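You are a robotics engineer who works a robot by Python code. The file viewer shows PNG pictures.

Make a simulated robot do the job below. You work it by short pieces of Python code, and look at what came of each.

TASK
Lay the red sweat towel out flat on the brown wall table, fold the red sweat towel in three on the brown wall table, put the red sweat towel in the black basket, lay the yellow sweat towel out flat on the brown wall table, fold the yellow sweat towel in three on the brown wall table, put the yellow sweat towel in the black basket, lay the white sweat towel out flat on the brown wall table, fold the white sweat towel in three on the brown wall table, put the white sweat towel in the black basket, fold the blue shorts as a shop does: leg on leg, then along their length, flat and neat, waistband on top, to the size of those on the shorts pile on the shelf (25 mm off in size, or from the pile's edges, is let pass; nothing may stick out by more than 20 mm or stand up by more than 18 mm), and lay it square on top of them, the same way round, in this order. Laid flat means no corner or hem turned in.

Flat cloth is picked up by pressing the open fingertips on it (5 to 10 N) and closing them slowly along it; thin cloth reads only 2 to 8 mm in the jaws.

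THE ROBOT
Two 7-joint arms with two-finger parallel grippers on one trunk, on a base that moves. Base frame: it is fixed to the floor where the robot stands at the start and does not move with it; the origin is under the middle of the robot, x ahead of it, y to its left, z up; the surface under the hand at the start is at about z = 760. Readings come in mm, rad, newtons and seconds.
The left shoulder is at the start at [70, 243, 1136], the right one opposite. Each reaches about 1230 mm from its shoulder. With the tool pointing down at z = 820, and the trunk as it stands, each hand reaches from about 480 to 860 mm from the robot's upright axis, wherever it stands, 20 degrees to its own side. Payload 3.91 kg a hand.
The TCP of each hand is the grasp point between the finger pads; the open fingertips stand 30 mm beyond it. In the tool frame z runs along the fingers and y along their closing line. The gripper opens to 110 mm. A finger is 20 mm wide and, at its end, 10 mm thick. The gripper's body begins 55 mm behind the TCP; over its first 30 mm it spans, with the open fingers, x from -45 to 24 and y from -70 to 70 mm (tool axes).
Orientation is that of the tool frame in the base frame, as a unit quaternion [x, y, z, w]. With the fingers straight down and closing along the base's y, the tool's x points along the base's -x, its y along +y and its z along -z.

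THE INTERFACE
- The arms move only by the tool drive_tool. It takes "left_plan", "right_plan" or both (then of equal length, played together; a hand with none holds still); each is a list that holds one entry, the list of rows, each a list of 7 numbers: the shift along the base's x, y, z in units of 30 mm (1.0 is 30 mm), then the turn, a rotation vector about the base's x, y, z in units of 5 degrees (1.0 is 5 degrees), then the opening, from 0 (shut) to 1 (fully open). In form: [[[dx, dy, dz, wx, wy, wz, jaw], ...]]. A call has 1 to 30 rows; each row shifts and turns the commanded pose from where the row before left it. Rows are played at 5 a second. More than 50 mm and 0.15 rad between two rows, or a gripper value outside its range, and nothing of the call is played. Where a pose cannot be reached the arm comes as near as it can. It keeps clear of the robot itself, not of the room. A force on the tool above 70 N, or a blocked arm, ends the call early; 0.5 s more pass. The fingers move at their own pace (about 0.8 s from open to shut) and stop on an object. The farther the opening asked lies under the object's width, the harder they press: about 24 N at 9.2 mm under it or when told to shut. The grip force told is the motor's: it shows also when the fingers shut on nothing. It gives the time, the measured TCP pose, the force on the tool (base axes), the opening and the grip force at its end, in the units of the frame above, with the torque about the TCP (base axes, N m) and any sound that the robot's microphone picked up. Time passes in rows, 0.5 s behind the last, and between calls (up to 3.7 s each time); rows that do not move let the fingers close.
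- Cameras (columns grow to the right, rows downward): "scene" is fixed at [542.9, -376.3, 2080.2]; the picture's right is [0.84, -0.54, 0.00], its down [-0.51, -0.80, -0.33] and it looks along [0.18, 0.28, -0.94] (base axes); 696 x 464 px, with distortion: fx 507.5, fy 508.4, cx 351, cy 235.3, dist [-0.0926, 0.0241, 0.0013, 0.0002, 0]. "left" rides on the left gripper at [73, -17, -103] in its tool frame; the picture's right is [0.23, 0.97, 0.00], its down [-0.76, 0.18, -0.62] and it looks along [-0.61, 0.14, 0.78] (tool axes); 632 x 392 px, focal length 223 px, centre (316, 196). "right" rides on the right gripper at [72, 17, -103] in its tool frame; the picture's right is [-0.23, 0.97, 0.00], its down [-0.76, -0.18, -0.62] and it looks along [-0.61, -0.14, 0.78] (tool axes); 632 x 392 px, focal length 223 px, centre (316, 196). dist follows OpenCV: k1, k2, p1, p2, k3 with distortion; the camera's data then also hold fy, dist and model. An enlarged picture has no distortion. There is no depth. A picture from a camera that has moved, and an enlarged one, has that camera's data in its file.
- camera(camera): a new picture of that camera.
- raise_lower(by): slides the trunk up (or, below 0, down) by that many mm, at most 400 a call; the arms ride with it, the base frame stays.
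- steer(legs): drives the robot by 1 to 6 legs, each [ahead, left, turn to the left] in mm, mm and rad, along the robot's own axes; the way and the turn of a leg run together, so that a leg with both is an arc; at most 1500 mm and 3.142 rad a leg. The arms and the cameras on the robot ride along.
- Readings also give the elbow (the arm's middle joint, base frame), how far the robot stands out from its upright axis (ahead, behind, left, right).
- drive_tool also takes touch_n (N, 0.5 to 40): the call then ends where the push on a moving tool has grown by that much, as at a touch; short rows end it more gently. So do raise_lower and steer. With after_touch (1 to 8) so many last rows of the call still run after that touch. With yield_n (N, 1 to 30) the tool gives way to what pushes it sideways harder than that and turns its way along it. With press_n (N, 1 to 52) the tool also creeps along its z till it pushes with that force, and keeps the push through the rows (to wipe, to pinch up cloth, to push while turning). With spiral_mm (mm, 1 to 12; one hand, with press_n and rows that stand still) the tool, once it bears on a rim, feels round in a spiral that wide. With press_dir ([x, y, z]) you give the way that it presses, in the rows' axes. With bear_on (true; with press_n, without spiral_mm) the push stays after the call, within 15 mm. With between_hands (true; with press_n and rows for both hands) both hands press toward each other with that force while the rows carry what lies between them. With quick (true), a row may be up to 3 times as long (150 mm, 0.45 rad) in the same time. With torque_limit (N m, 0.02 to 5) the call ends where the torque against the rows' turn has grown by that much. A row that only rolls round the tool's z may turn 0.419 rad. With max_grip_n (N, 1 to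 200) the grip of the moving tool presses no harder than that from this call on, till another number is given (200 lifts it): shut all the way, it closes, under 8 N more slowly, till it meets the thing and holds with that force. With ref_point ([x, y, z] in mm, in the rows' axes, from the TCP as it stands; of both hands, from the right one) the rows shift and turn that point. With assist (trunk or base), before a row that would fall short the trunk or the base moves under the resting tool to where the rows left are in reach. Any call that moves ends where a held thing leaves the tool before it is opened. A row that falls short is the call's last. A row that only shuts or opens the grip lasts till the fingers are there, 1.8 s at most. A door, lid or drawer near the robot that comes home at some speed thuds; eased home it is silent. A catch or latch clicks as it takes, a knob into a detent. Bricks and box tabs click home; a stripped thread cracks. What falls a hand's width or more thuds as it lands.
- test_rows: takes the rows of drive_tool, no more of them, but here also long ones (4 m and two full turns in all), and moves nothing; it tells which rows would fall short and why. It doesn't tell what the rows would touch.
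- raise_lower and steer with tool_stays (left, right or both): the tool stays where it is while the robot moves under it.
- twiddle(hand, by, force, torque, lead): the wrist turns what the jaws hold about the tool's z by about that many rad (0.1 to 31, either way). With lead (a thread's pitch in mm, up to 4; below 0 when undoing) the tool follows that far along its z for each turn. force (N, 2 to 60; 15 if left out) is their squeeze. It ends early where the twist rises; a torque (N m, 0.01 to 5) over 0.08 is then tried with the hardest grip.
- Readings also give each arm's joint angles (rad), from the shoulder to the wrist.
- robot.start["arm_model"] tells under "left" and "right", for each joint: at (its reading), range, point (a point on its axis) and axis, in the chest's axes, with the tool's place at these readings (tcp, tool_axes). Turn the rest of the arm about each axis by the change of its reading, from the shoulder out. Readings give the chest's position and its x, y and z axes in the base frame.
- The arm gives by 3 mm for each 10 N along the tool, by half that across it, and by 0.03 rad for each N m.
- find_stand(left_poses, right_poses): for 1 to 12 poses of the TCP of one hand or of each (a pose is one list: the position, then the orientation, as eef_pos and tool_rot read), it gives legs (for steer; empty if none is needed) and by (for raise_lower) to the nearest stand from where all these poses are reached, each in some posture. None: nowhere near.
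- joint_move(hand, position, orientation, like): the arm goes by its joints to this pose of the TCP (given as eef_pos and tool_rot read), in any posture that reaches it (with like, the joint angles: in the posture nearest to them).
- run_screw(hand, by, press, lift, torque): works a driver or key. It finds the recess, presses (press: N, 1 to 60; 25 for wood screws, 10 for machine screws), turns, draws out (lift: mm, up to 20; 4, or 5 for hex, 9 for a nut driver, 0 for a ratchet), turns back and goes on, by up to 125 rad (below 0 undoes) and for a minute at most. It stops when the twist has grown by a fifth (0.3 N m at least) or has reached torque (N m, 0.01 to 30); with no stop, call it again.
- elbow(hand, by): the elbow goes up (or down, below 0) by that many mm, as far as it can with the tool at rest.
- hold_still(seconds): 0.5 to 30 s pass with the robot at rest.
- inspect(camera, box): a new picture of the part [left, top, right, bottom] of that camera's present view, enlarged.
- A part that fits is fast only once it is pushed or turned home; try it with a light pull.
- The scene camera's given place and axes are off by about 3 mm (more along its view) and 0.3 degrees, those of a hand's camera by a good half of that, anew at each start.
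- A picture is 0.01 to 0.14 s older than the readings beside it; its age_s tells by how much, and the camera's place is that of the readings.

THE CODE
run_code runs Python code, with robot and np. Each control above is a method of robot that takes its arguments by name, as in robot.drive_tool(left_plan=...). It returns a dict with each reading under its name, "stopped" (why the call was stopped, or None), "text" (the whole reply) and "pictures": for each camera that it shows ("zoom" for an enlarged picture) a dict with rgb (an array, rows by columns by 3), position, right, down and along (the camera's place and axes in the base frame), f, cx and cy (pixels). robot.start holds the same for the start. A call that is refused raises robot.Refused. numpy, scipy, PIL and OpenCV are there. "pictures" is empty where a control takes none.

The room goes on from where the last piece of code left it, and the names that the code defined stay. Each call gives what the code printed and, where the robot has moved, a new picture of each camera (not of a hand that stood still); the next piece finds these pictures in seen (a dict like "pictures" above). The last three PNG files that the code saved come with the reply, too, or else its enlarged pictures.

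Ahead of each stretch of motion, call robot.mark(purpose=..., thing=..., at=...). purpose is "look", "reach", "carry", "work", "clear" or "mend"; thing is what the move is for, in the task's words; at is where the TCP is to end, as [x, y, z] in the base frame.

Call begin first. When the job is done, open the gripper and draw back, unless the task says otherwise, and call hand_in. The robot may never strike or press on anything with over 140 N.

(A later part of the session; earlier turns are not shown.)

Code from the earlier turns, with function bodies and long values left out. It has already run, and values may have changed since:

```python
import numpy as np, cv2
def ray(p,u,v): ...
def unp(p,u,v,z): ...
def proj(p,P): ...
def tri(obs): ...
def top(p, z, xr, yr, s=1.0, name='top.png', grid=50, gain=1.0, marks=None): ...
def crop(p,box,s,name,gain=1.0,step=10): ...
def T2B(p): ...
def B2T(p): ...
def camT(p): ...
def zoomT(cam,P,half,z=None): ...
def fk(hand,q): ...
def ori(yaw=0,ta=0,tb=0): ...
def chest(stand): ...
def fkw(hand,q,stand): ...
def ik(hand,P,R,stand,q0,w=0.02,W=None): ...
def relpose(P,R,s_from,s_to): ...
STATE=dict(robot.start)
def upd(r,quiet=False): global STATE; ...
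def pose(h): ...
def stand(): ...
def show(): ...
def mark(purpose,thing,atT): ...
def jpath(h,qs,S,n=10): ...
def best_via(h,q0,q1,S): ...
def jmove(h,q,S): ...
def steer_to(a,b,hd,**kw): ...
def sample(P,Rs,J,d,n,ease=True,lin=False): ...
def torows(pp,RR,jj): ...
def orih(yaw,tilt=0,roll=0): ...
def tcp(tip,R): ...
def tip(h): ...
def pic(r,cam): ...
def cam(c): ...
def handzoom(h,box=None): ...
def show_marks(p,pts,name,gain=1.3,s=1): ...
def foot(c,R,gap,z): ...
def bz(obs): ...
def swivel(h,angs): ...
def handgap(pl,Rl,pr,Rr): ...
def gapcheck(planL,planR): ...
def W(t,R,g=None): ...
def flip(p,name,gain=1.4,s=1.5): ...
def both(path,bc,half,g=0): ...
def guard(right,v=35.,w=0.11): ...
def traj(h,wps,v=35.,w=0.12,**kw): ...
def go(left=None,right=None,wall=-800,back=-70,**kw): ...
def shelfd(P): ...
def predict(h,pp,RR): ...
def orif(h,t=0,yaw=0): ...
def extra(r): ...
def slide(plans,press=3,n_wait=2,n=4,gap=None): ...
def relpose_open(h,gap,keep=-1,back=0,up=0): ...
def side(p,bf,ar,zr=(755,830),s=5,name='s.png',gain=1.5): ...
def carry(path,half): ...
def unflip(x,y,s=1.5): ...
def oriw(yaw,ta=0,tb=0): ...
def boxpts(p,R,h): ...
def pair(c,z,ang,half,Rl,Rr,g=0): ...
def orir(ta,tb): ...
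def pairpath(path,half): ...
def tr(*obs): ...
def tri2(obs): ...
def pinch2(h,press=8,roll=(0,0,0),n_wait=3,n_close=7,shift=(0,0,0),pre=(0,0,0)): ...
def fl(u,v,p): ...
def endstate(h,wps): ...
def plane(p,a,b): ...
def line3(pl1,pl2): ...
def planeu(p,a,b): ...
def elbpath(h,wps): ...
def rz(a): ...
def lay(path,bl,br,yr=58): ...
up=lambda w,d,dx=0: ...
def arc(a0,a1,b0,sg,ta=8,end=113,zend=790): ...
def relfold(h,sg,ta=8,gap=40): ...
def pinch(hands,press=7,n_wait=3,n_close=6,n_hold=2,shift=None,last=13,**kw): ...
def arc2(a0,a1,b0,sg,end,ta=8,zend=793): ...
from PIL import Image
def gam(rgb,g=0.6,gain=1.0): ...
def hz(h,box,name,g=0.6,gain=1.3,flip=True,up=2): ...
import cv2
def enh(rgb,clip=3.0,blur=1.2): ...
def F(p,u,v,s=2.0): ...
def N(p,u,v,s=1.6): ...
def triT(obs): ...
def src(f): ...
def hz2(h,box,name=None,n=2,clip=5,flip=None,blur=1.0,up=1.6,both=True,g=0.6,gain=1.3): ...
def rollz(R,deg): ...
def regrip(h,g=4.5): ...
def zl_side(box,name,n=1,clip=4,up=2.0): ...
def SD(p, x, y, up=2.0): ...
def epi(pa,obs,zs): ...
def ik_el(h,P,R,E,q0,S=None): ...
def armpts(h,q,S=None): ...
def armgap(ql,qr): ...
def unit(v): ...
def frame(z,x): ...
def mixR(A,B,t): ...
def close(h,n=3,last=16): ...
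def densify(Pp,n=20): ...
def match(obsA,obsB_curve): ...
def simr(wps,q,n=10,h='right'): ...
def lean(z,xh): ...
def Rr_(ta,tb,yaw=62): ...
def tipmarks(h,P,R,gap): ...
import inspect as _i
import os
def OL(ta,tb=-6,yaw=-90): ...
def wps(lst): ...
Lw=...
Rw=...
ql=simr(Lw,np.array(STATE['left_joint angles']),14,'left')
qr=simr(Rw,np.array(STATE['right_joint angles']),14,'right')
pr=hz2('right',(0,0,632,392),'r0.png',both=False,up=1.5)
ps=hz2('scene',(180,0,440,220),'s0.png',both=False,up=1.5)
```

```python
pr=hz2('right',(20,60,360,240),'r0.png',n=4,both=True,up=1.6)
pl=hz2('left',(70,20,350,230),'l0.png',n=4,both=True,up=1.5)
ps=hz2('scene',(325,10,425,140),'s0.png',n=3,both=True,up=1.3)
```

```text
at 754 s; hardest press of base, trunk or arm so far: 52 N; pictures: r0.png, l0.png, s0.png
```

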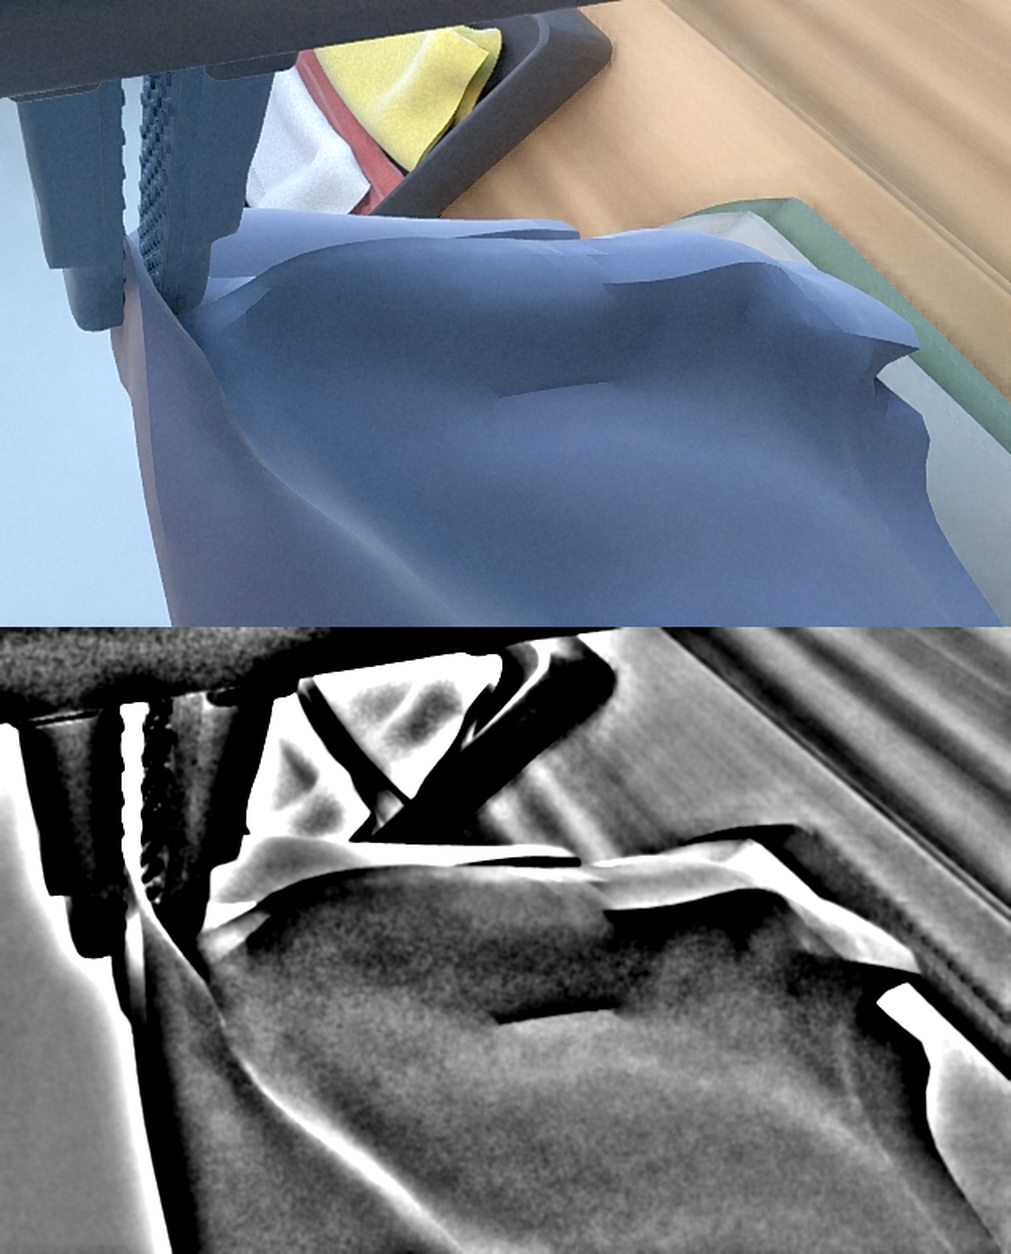

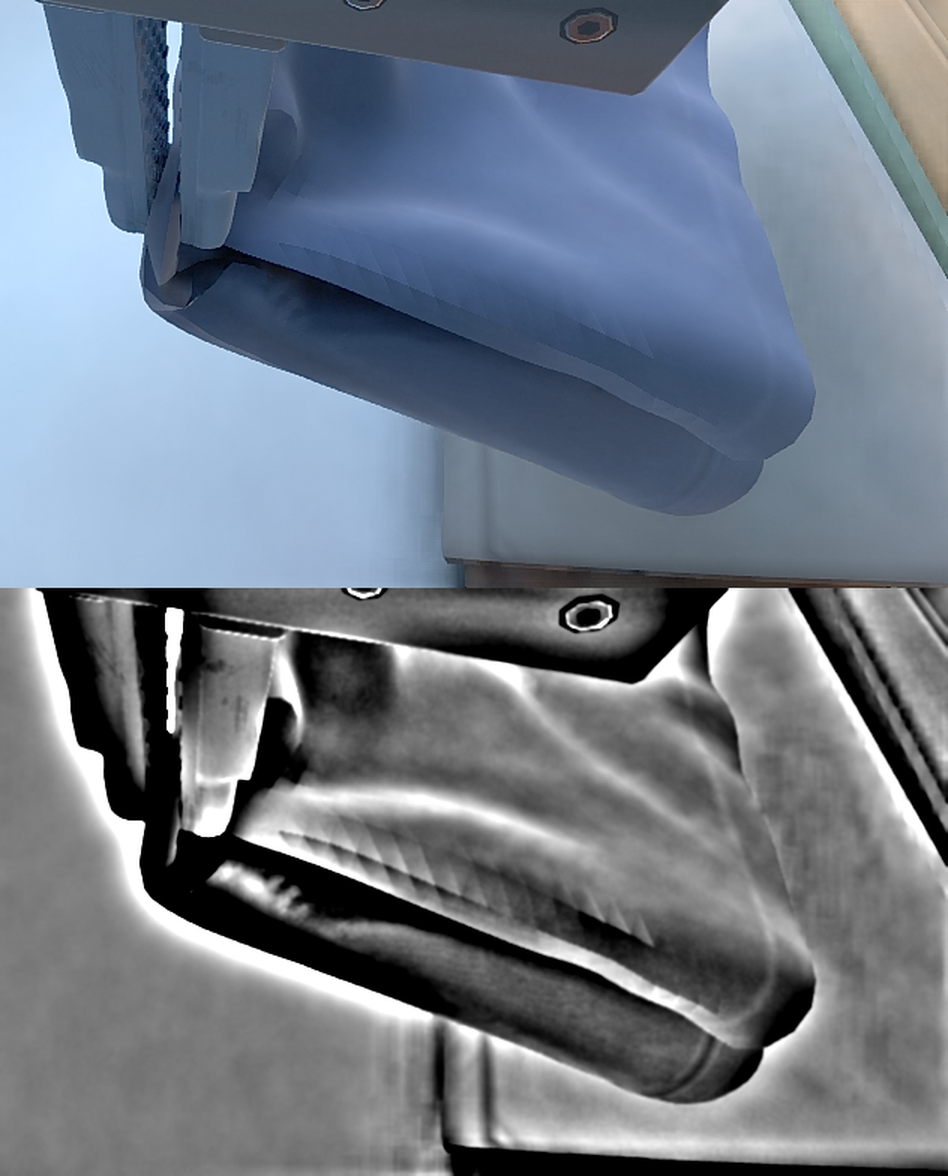

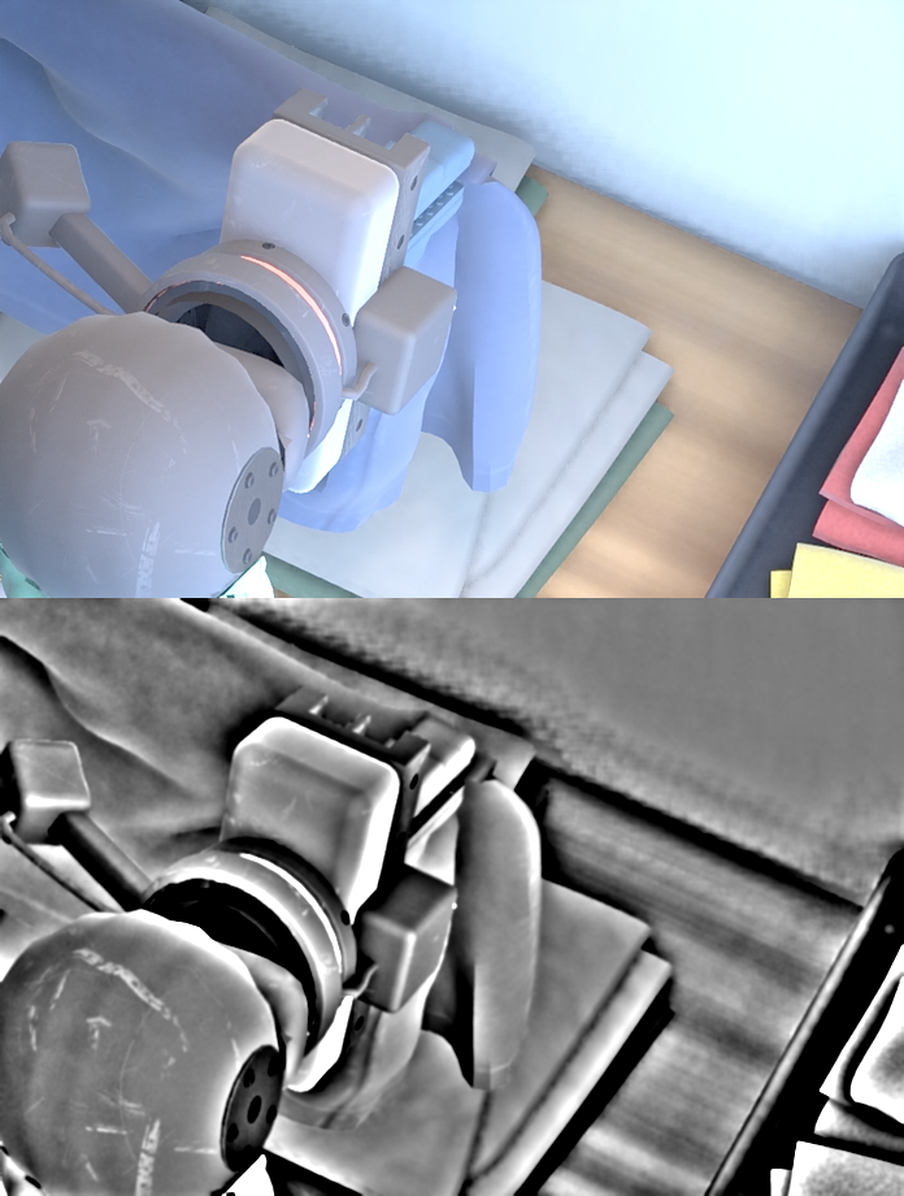

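```python
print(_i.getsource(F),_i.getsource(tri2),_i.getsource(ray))
print(pl['position'],pr['position'],ps['position'])
print('bottom leg outer corner',tri2(ps,(490/1.3,490/1.3),pr,F(pr,580,236,1.6)))
print('top leg outer corner',tri2(ps,(345/1.3,530/1.3),pr,F(pr,915,345,1.6)))
for nm,uv in (('waist L',(700,515)),('waist L2',(760,475)),('leg in',(812,410)),('leg in2',(765,458))):
    print(nm,[ray(pl,*F(pl,*uv,1.5),z).round() for z in (1160,1180,1200,1220,1240)])
ps2=hz2('scene',(240,0,340,100),'s0.png',n=3,both=True,up=1.2)
```

```text
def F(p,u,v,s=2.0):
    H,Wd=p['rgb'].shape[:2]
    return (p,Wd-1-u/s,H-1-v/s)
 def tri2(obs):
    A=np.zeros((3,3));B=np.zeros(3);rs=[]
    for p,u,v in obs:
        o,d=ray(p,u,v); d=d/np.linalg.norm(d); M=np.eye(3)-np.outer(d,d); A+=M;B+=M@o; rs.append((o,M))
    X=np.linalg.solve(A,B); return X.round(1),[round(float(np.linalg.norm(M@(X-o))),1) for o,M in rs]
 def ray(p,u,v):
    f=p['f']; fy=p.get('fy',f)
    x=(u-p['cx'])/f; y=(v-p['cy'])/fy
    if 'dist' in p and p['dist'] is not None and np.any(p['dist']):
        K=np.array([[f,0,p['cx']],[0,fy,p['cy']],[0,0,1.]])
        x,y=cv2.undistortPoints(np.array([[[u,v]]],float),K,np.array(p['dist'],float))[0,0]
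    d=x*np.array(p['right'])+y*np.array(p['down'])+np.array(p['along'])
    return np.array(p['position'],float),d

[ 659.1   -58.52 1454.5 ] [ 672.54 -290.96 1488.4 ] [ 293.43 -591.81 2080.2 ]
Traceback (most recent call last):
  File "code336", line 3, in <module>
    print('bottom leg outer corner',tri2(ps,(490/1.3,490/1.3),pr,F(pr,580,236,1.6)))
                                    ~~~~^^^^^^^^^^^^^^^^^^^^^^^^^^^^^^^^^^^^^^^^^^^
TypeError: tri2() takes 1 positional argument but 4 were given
at 754 s; hardest press of base, trunk or arm so far: 52 N; pictures: none, as the robot has not moved
```

```python
def onz(p,u,v,z):
    o,d=ray(p,u,v); return o+d*(z-o[2])/d[2]
print('bottom leg outer corner',tri2([(ps,490/1.3,490/1.3),F(pr,580,236,1.6)]))
print('top leg outer corner',tri2([(ps,345/1.3,530/1.3),F(pr,915,345,1.6)]))
for nm,uv in (('waist L',(700,515)),('waist L2',(760,475)),('leg in',(812,410)),('leg in2',(765,458))):
    print(nm,[onz(*F(pl,*uv,1.5),z).round() for z in (1160,1180,1200,1220,1240)])
ps2=hz2('scene',(235,0,345,90),'s0.png',n=3,both=True,up=1.2)
```

```text
bottom leg outer corner (array([ 796.8, -388.5, 1224. ]), [3.8, 3.8])
top leg outer corner (array([ 761.8, -325.9, 1186.8]), [12.2, 12.2])
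waist L [array([ 861., -126., 1160.]), array([ 848., -122., 1180.]), array([ 834., -117., 1200.]), array([ 820., -112., 1220.]), array([ 806., -108., 1240.])]
waist L2 [array([ 835., -139., 1160.]), array([ 823., -134., 1180.]), array([ 812., -128., 1200.]), array([ 800., -123., 1220.]), array([ 788., -117., 1240.])]
leg in [array([ 812., -160., 1160.]), array([ 801., -153., 1180.]), array([ 791., -146., 1200.]), array([ 781., -139., 1220.]), array([ 770., -132., 1240.])]
leg in2 [array([ 832., -145., 1160.]), array([ 820., -139., 1180.]), array([ 809., -133., 1200.]), array([ 797., -127., 1220.]), array([ 785., -121., 1240.])]
at 754 s; hardest press of base, trunk or arm so far: 52 N; pictures: s0.png
```

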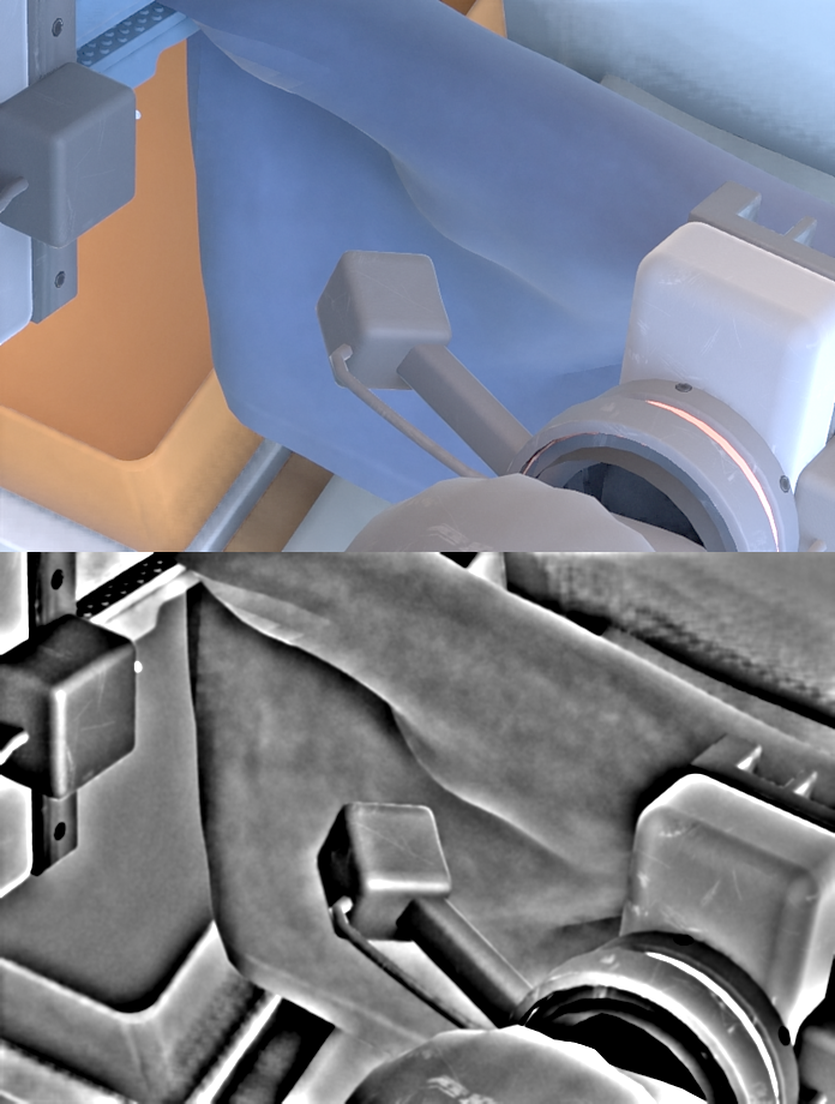

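```python
print('leg inner',tri2([(ps2,238/1.2,420/1.2),F(pl,812,410,1.5)]))
ps3=hz2('scene',(300,60,420,140),'s0.png',n=3,both=False,up=1.6)
im=np.array(Image.open('s0.png'))
for uv,c in (((915,345),(255,0,0)),((780,265),(255,255,0)),((690,230),(0,255,0)),((928,435),(255,0,255)),((580,236),(0,0,0))):
    for z in (1180,1200,1220,1240,1260,1280):
        X=onz(*F(pr,*uv,1.6),z); q=proj(ps3,X)*1.6
        cv2.circle(im,(int(q[0]),int(q[1])),3,c,-1); cv2.putText(im,str(z),(int(q[0])+4,int(q[1])),0,0.35,c,1)
    print(uv,[onz(*F(pr,*uv,1.6),z).round() for z in (1200,1220,1240)])
Image.fromarray(im).save('s0.png')
```

```text
leg inner (array([ 764.4, -128.2, 1252.3]), [0.5, 0.5])
(915, 345) [array([ 748., -318., 1200.]), array([ 743., -316., 1220.]), array([ 738., -314., 1240.])]
(780, 265) [array([ 758., -352., 1200.]), array([ 752., -347., 1220.]), array([ 746., -343., 1240.])]
(690, 230) [array([ 771., -375., 1200.]), array([ 764., -369., 1220.]), array([ 757., -364., 1240.])]
(928, 435) [array([ 762., -297., 1200.]), array([ 756., -296., 1220.]), array([ 749., -296., 1240.])]
(580, 236) [array([ 804., -396., 1200.]), array([ 795., -389., 1220.]), array([ 785., -381., 1240.])]
at 754 s; hardest press of base, trunk or arm so far: 52 N; pictures: s0.png
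```

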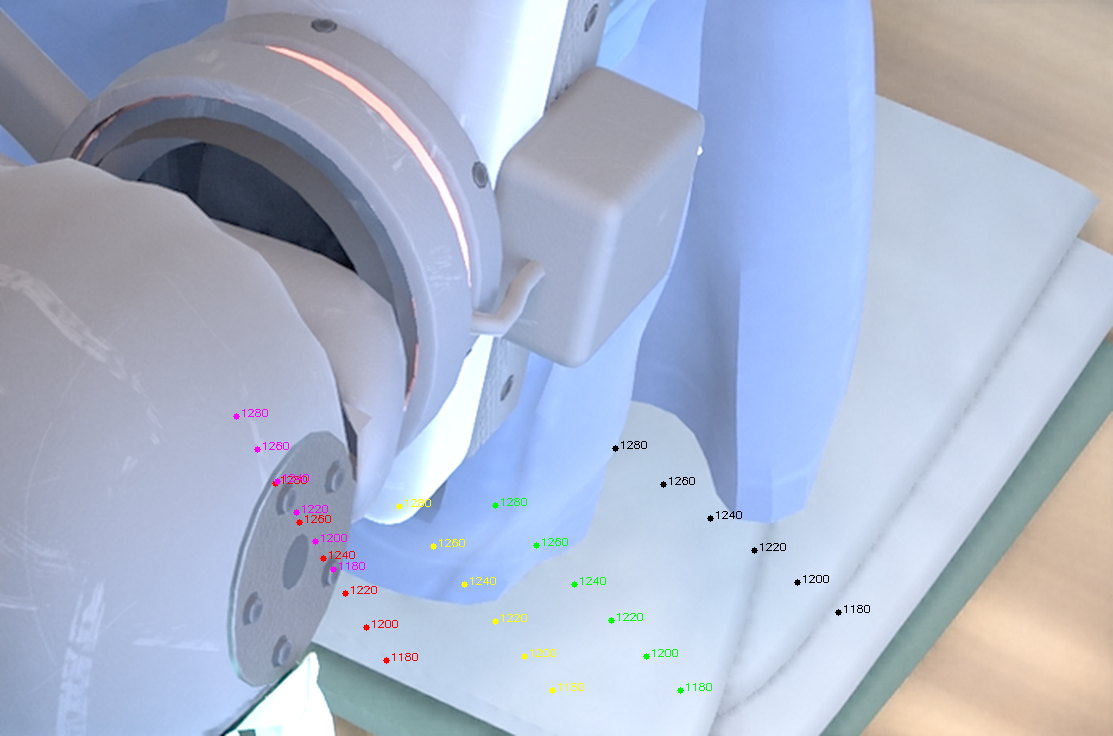

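```python
pl2=hz2('left',(80,35,190,125),'l0.png',n=6,both=True,up=1.5,g=0.6,gain=1.5,clip=4)
pl3=hz2('left',(170,60,340,165),'l1.png',n=6,both=True,up=1.5,g=0.6,gain=1.6,clip=4)
```

```text
at 754 s; hardest press of base, trunk or arm so far: 52 N; pictures: l0.png, l1.png
```

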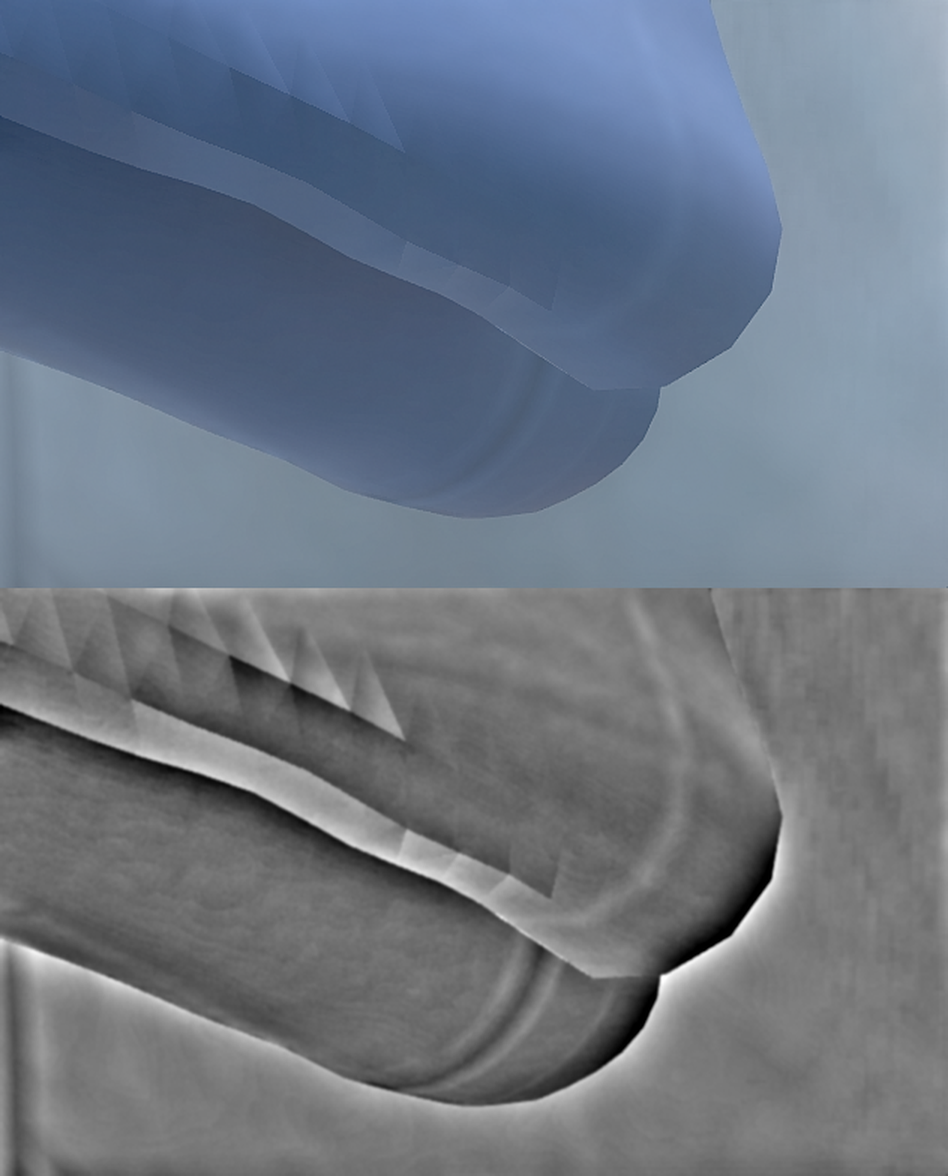

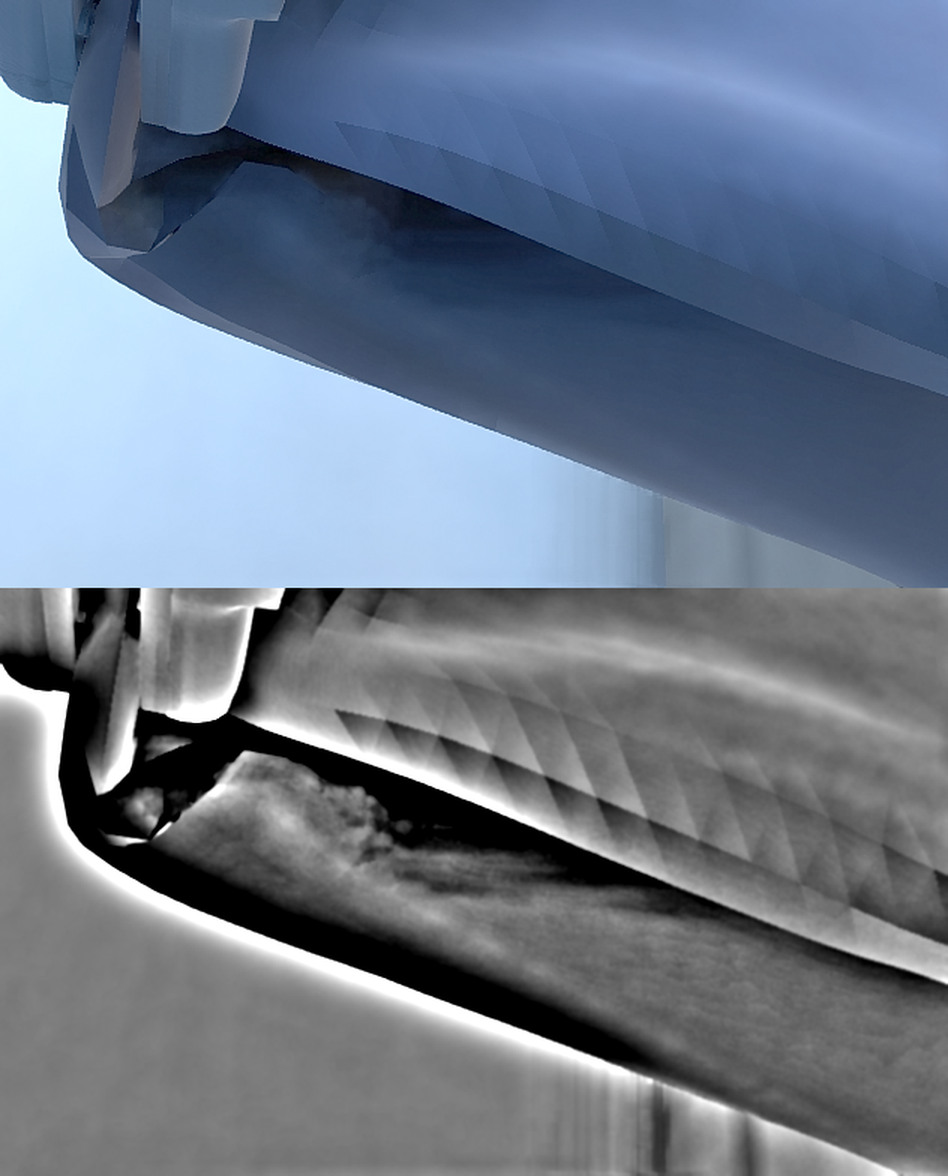

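```python
BL,BR=-140,-372.5
def pair(lst): 
    return [W((a,BL,z),ori(-90,ta,0),0) for a,z,ta in lst],[W((a,BR,z),ori(-90,ta,0),0) for a,z,ta in lst]
L1,R1=pair([(900,1422,71),(1003,1405,73)])
ql=simr(L1,np.array(STATE['left_joint angles']),4,'left'); qr=simr(R1,np.array(STATE['right_joint angles']),4,'right'); print(armgap(ql,qr))
L2,R2=pair([(900,1422,71),(1003,1405,73),(1000,1355,74),(982,1328,75),(905,1295,76),(862,1255,77),(818,1197,78),(785,1152,78)])
ql=simr(L2,np.array(STATE['left_joint angles']),12,'left'); qr=simr(R2,np.array(STATE['right_joint angles']),12,'right'); print(armgap(ql,qr))
```

```text
[ 1.14  0.8  -0.97  2.09  0.31 -1.48 -0.45] 0.0 elb [ 477.  316. 1322.] wr [ 633. -123. 1503.] shelf 281
[ 1.16  0.77 -0.99  1.97  0.27 -1.38 -0.47] 0.0 elb [ 488.  300. 1321.] wr [ 685. -126. 1496.] shelf 268
[ 1.17  0.73 -1.    1.85  0.25 -1.29 -0.49] 0.0 elb [ 500.  283. 1320.] wr [ 736. -126. 1486.] shelf 253
[ 1.18  0.69 -1.01  1.72  0.22 -1.19 -0.51] 0.0 elb [ 511.  262. 1318.] wr [ 788. -126. 1471.] shelf 235
[ 0.7  -0.14 -0.3   1.94 -0.15 -1.46  1.73] 0.0 elb [ 378. -441. 1081.] wr [ 633. -356. 1503.] shelf 239
[ 0.74 -0.14 -0.28  1.82 -0.14 -1.35  1.74] 0.0 elb [ 394. -445. 1097.] wr [ 685. -359. 1496.] shelf 216
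[ 0.79 -0.14 -0.27  1.68 -0.13 -1.24  1.75] 0.0 elb [ 411. -446. 1116.] wr [ 736. -359. 1486.] shelf 194
[ 0.84 -0.15 -0.26  1.54 -0.13 -1.13  1.77] 0.0 elb [ 427. -447. 1136.] wr [ 788. -359. 1471.] shelf 175
53
[ 1.14  0.81 -0.97  2.11  0.31 -1.49 -0.45] 0.0 elb [ 475.  318. 1323.] wr [ 627. -123. 1504.] shelf 282
[ 1.15  0.78 -0.98  2.    0.28 -1.4  -0.47] 0.0 elb [ 486.  304. 1321.] wr [ 673. -126. 1497.] shelf 271
[ 1.17  0.74 -0.99  1.87  0.26 -1.31 -0.49] 0.0 elb [ 498.  286. 1321.] wr [ 726. -126. 1490.] shelf 257
[ 1.18  0.69 -1.    1.74  0.24 -1.21 -0.51] 0.0 elb [ 510.  266. 1321.] wr [ 779. -126. 1479.] shelf 241
[ 1.15  0.69 -1.01  1.72  0.19 -1.17 -0.49] 0.0 elb [ 507.  264. 1308.] wr [ 787. -126. 1450.] shelf 225
[ 1.08  0.7  -1.03  1.74  0.1  -1.14 -0.43] 0.0 elb [ 492.  272. 1282.] wr [ 774. -126. 1397.] shelf 185
[ 1.03  0.74 -1.03  1.84  0.04 -1.18 -0.38] 0.0 elb [ 474.  288. 1266.] wr [ 734. -126. 1370.] shelf 160
[ 0.98  0.77 -1.04  1.94 -0.01 -1.23 -0.34] 0.0 elb [ 454.  306. 1254.] wr [ 688. -126. 1350.] shelf 141
[ 0.91  0.8  -1.06  2.01 -0.09 -1.25 -0.29] 0.0 elb [ 435.  318. 1237.] wr [ 652. -126. 1316.] shelf 109
[ 0.85  0.81 -1.08  2.05 -0.17 -1.26 -0.23] 0.0 elb [ 416.  327. 1220.] wr [ 621. -126. 1277.] shelf 72
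[ 0.78  0.82 -1.1   2.08 -0.26 -1.26 -0.18] 0.0 elb [ 397.  333. 1202.] wr [ 593. -126. 1237.] shelf 39
[ 0.72  0.83 -1.13  2.1  -0.34 -1.27 -0.14] 0.0 elb [ 378.  338. 1187.] wr [ 565. -126. 1199.] shelf 47
[ 0.7  -0.15 -0.3   1.96 -0.15 -1.47  1.73] 0.0 elb [ 376. -440. 1080.] wr [ 627. -355. 1504.] shelf 242
[ 0.73 -0.14 -0.29  1.85 -0.14 -1.38  1.74] 0.0 elb [ 390. -444. 1094.] wr [ 673. -358. 1498.] shelf 221
[ 0.78 -0.14 -0.27  1.71 -0.13 -1.27  1.75] 0.0 elb [ 408. -446. 1113.] wr [ 726. -359. 1490.] shelf 199
[ 0.83 -0.15 -0.26  1.57 -0.13 -1.16  1.76] 0.0 elb [ 426. -447. 1135.] wr [ 779. -359. 1479.] shelf 180
[ 0.81 -0.14 -0.27  1.54 -0.14 -1.1   1.77] 0.0 elb [ 417. -448. 1124.] wr [ 787. -359. 1450.] shelf 167
[ 0.73 -0.13 -0.28  1.57 -0.16 -1.02  1.78] 0.0 elb [ 388. -450. 1091.] wr [ 774. -359. 1397.] shelf 146
[ 0.64 -0.12 -0.3   1.67 -0.17 -1.03  1.79] 0.0 elb [ 354. -452. 1058.] wr [ 735. -359. 1370.] shelf 147
[ 0.55 -0.1  -0.31  1.79 -0.19 -1.04  1.79] 0.0 elb [ 317. -454. 1028.] wr [ 688. -359. 1350.] shelf 141
[ 0.46 -0.09 -0.33  1.86 -0.21 -1.02  1.79] 0.0 elb [ 276. -456. 1001.] wr [ 652. -359. 1316.] shelf 109
[ 0.37 -0.07 -0.34  1.91 -0.24 -0.96  1.81] 0.0 elb [ 233. -459.  978.] wr [ 621. -359. 1278.] shelf 72
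[ 0.29 -0.06 -0.35  1.94 -0.26 -0.9   1.82] 0.0 elb [ 189. -461.  959.] wr [ 593. -359. 1237.] shelf 39
[ 0.2  -0.05 -0.35  1.97 -0.29 -0.85  1.84] 0.0 elb [ 146. -462.  945.] wr [ 565. -359. 1199.] shelf 47
53
at 754 s; hardest press of base, trunk or arm so far: 52 N; pictures: none, as the robot has not moved
```

```python
mark('carry','blue shorts',(974,-256,1414))
go(left=L1,right=R1,v=26,tail=2)
pl=hz2('left',(20,0,380,220),'l0.png',n=3,both=False,up=1.7)
pr=hz2('right',(0,0,400,250),'r0.png',n=3,both=False,up=1.7)
ps=hz2('scene',(260,0,460,135),'s0.png',both=False,up=1.5)
```

```text
t 758.0 stopped None stand [ -41.9 -231.6   -7.5 1466.5]
  l tcp [ 974.1 -140.  1410.4] z [ 0.95  0.   -0.3 ] y [0.3  0.   0.95] gap 5.9 g 15.3 F [-1.2  0.3  1.5] elb [ 512.  257. 1316.] q [ 1.18  0.68 -1.    1.76  0.2  -1.24 -0.51]
  r tcp [ 974.4 -372.6 1411.2] z [ 0.95 -0.   -0.3 ] y [0.3  0.   0.95] gap 6.4 g 19.2 F [ 0.2  1.  -0.9] elb [ 420. -452. 1130.] q [ 0.82 -0.14 -0.25  1.6  -0.12 -1.16  1.74]
["left joints allow a turn about the tool's z of: [3.491, -3.665]", "right joints allow a turn about the tool's z of: [0.349, -6.283]", 'hardest press of base, trunk or arm so far: 52 N', 'stops so far: 3']
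at 759 s; hardest press of base, trunk or arm so far: 52 N; pictures: scene, right, left, l0.png, r0.png, s0.png
```

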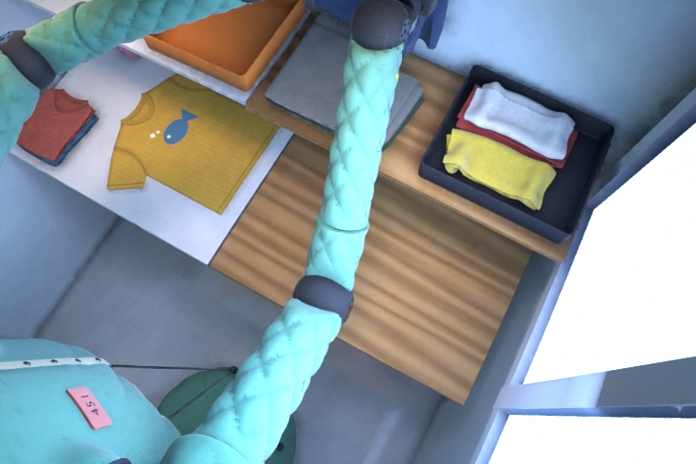

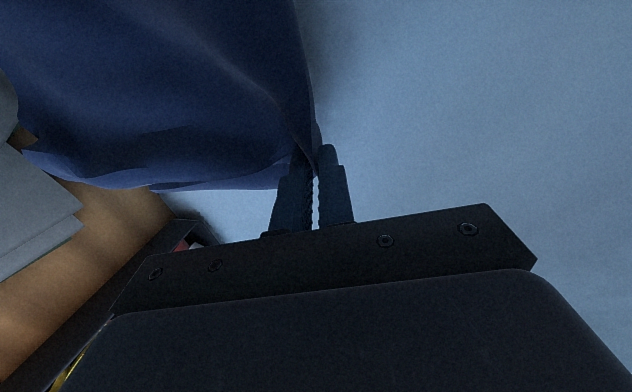

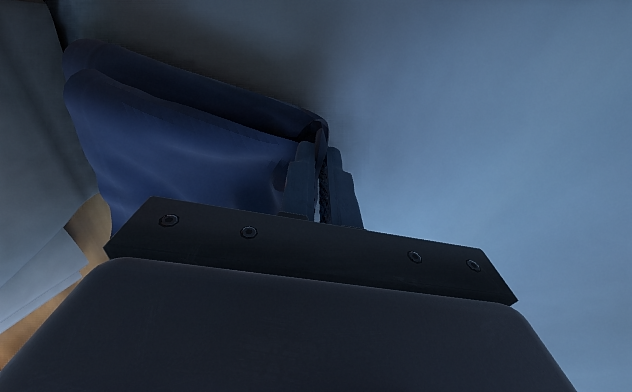

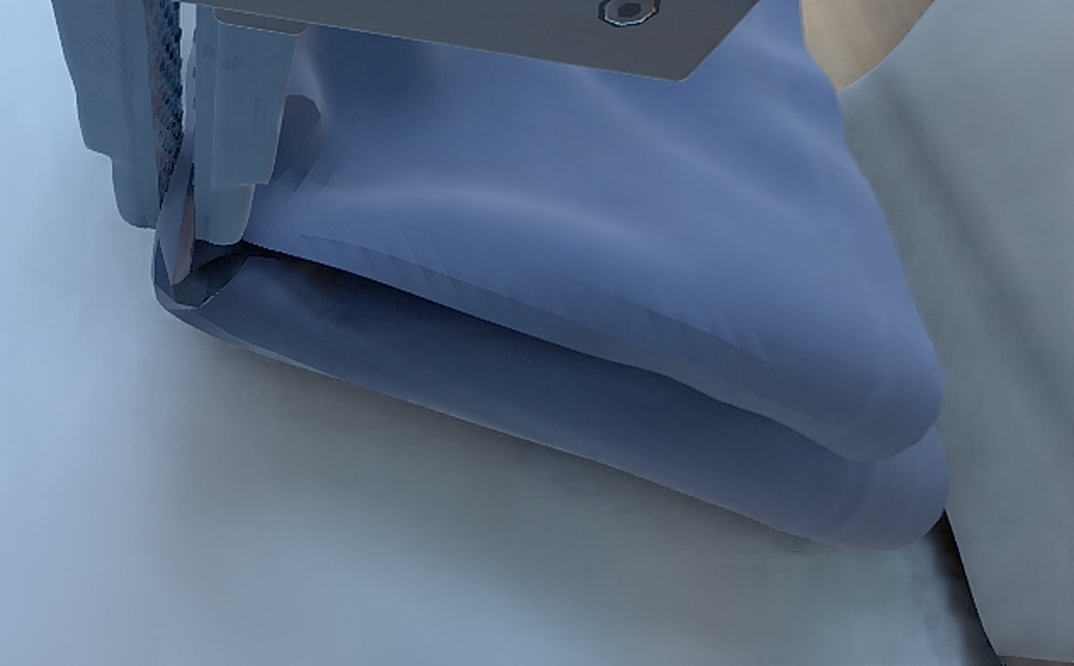

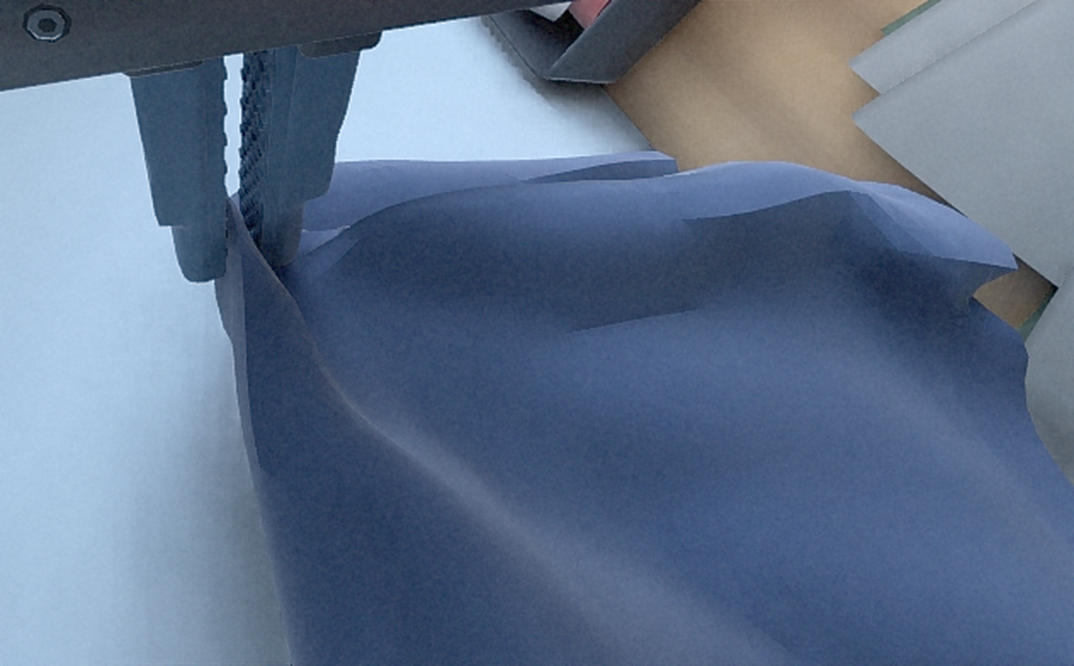

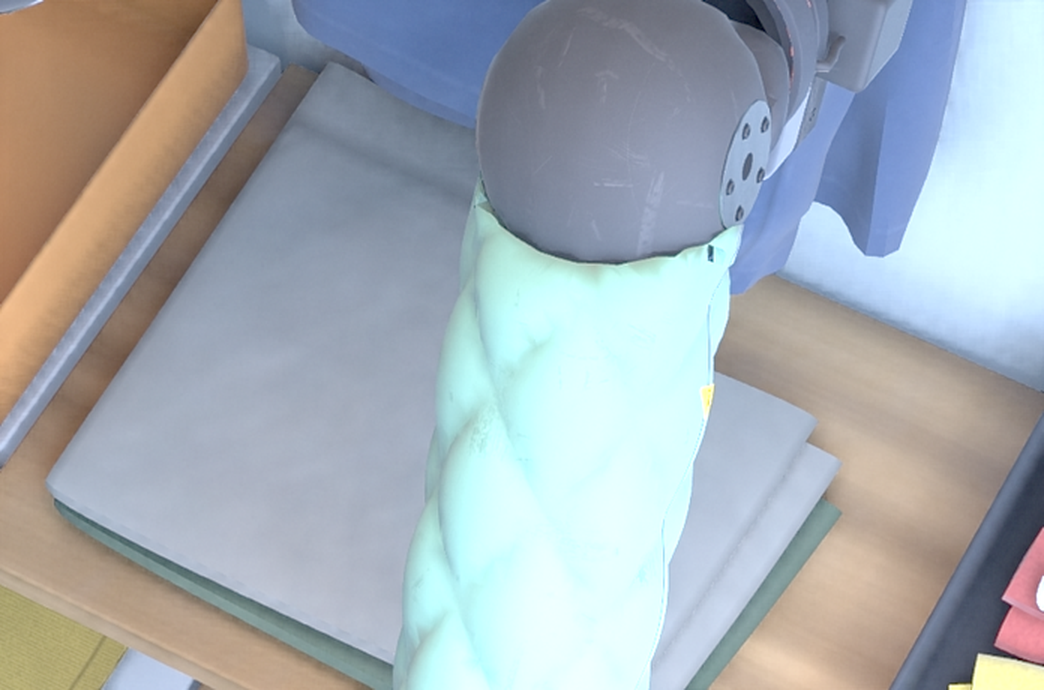

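```python
ps4=hz2('scene',(305,0,375,46),'s0.png',n=4,both=True,up=1.3)
pl4=hz2('left',(30,5,150,110),'l0.png',n=4,both=True,up=1.4,gain=1.6)
```

```text
at 759 s; hardest press of base, trunk or arm so far: 52 N; pictures: s0.png, l0.png
```

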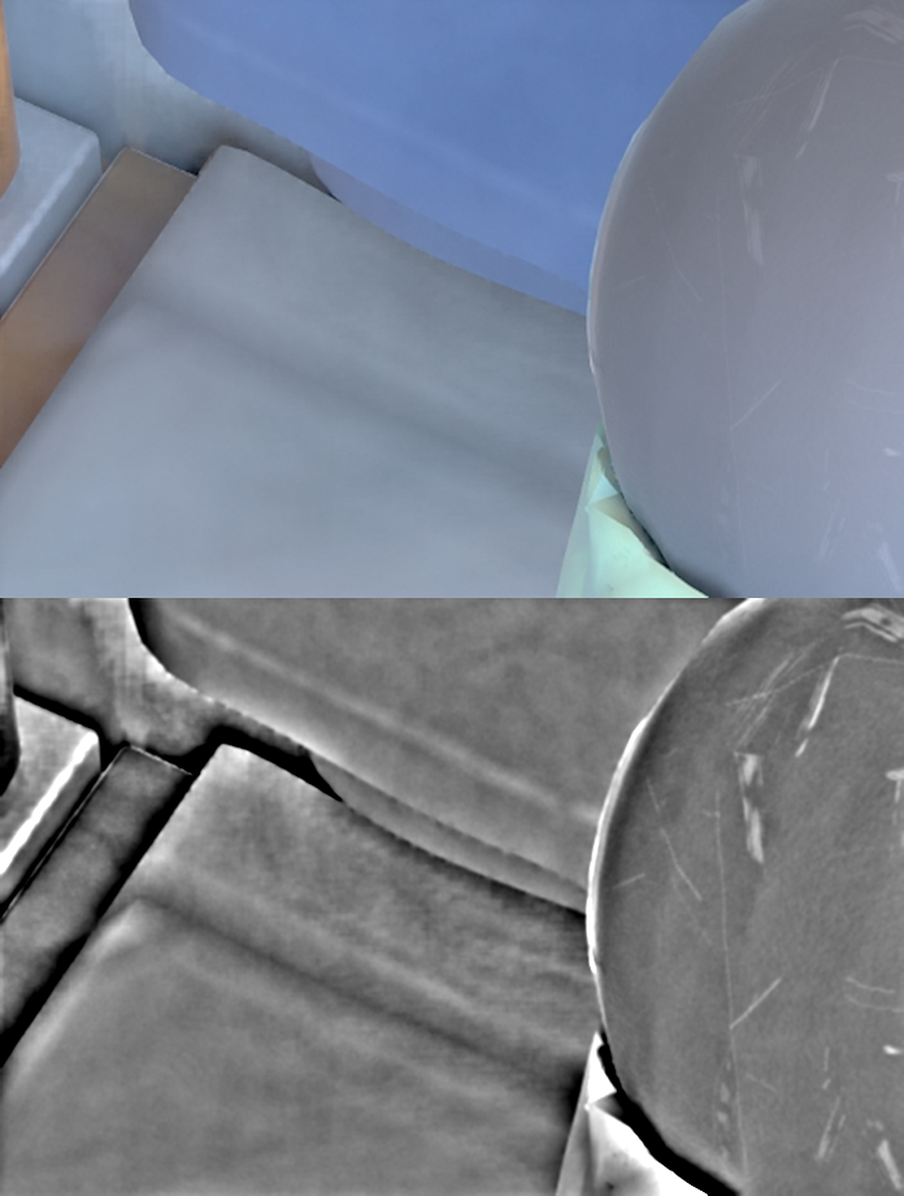

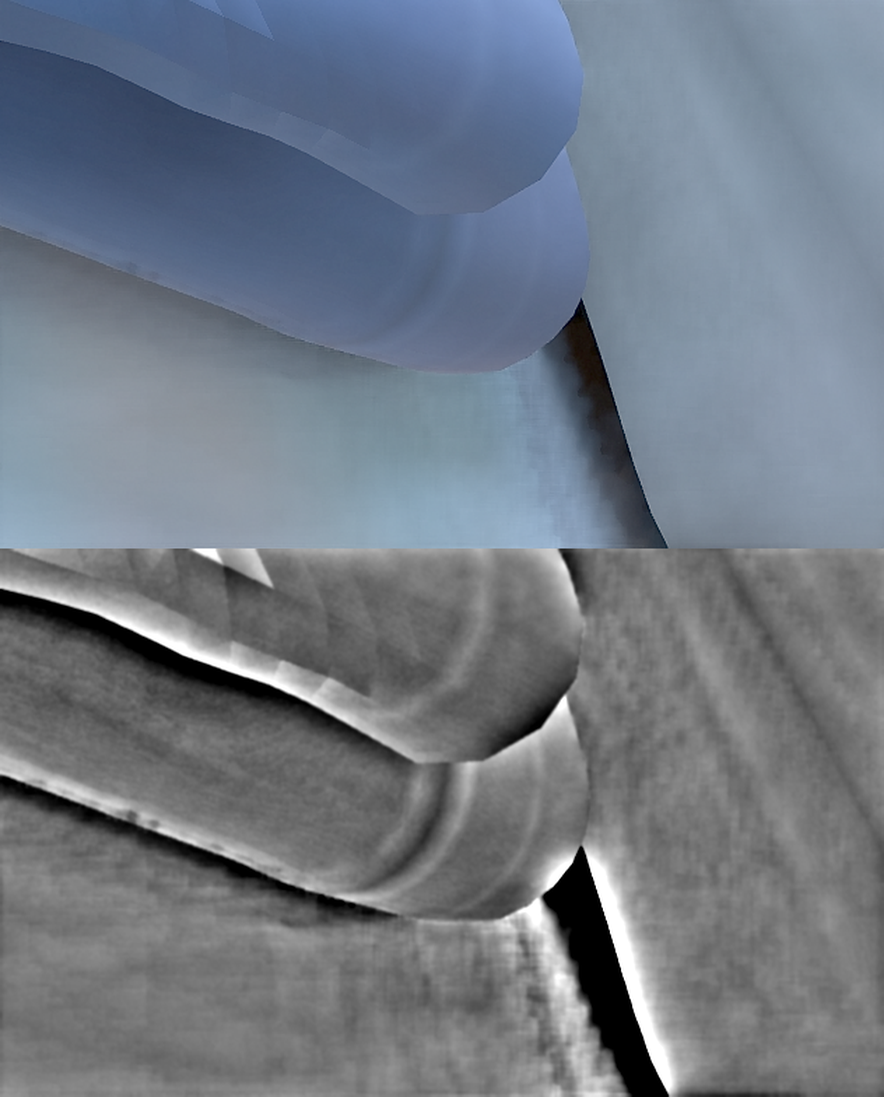

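```python
print('waist near-left',tri2([(ps4,318/1.3,175/1.3),F(pl4,585,290,1.4)]))
print('waist near-left b',tri2([(ps4,335/1.3,197/1.3),F(pl4,588,250,1.4)]))
print('leg inner',tri2([(ps4,165/1.3,70/1.3),F(pl4,578,130,1.4)]))
print([onz(*F(pl4,490,372,1.4),z).round() for z in (1150,1165,1180,1200)])
print('pile back-left',onz(ps4,225/1.3,147/1.3,1140).round())
pl5=hz2('left',(0,0,120,75),'l0.png',n=3,both=False,up=1.4,gain=1.6)
pr5=hz2('right',(0,130,200,300),'r0.png',n=3,both=False,up=1.4,gain=1.6)
```

```text
waist near-left (array([1022. , -138. , 1163.7]), [1.1, 1.1])
waist near-left b (array([1019. , -143.4, 1164.1]), [0.9, 0.9])
leg inner (array([ 976.7, -137. , 1230.3]), [0.5, 0.5])
[array([1047., -129., 1150.]), array([1038., -126., 1165.]), array([1028., -122., 1180.]), array([1015., -118., 1200.])]
pile back-left [1040. -108. 1140.]
at 759 s; hardest press of base, trunk or arm so far: 52 N; pictures: l0.png, r0.png
```

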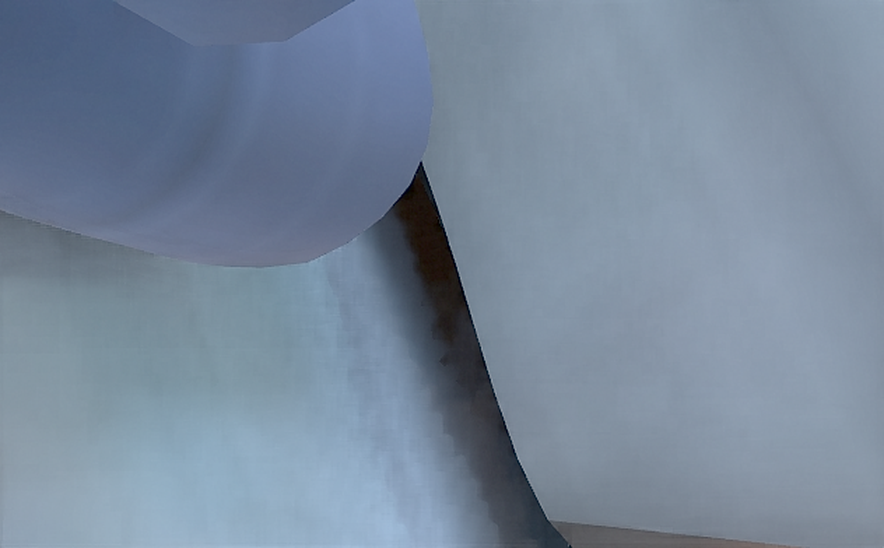

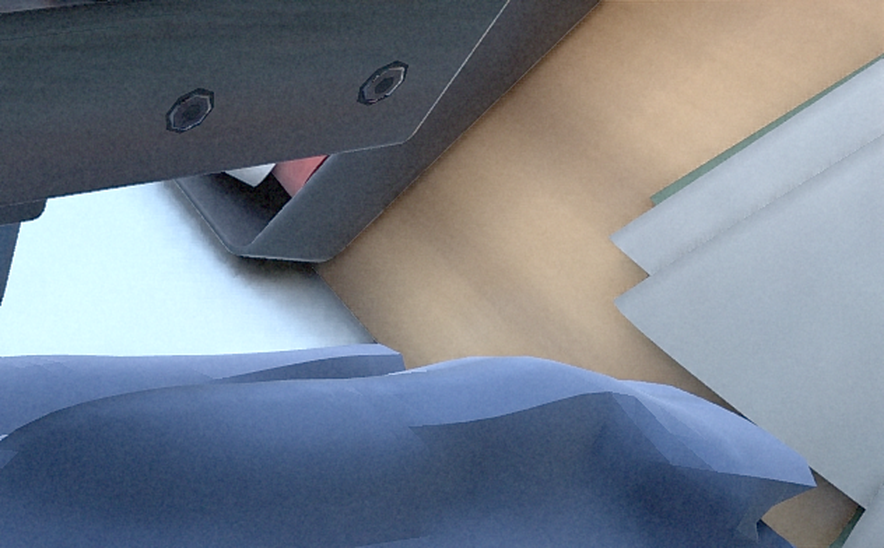

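```python
print('back-left',tri2([(ps4,225/1.3,147/1.3),F(pl5,550,520,1.4)]))
print('leg corner 1',tri2([(ps,817/1.5,420/1.5),F(pr5,615,302,1.4)]))
print('leg corner 2',tri2([(ps,839/1.5,461/1.5),F(pr5,611,238,1.4)]))
print('green corner',tri2([(ps,841/1.5,512/1.5),F(pr5,651,198,1.4)]))
print('bottom leg corner (blue)',tri2([(ps,885/1.5,255/1.5),F(pr5,400,356,1.4)]))
print(tip('left').round(1),tip('right').round(1))
```

```text
back-left (array([1037.7, -107.9, 1140.5]), [1.1, 1.1])
leg corner 1 (array([ 969. , -396.9, 1139. ]), [1.0, 1.0])
leg corner 2 (array([ 956.3, -414.6, 1136.3]), [0.7, 0.7])
green corner (array([ 944.7, -423.8, 1118.7]), [0.8, 0.8])
bottom leg corner (blue) (array([1002.5, -399.7, 1209.6]), [4.4, 4.4])
[1002.7 -139.8 1401.5] [1003.  -372.7 1402.2]
at 759 s; hardest press of base, trunk or arm so far: 52 N; pictures: none, as the robot has not moved
```

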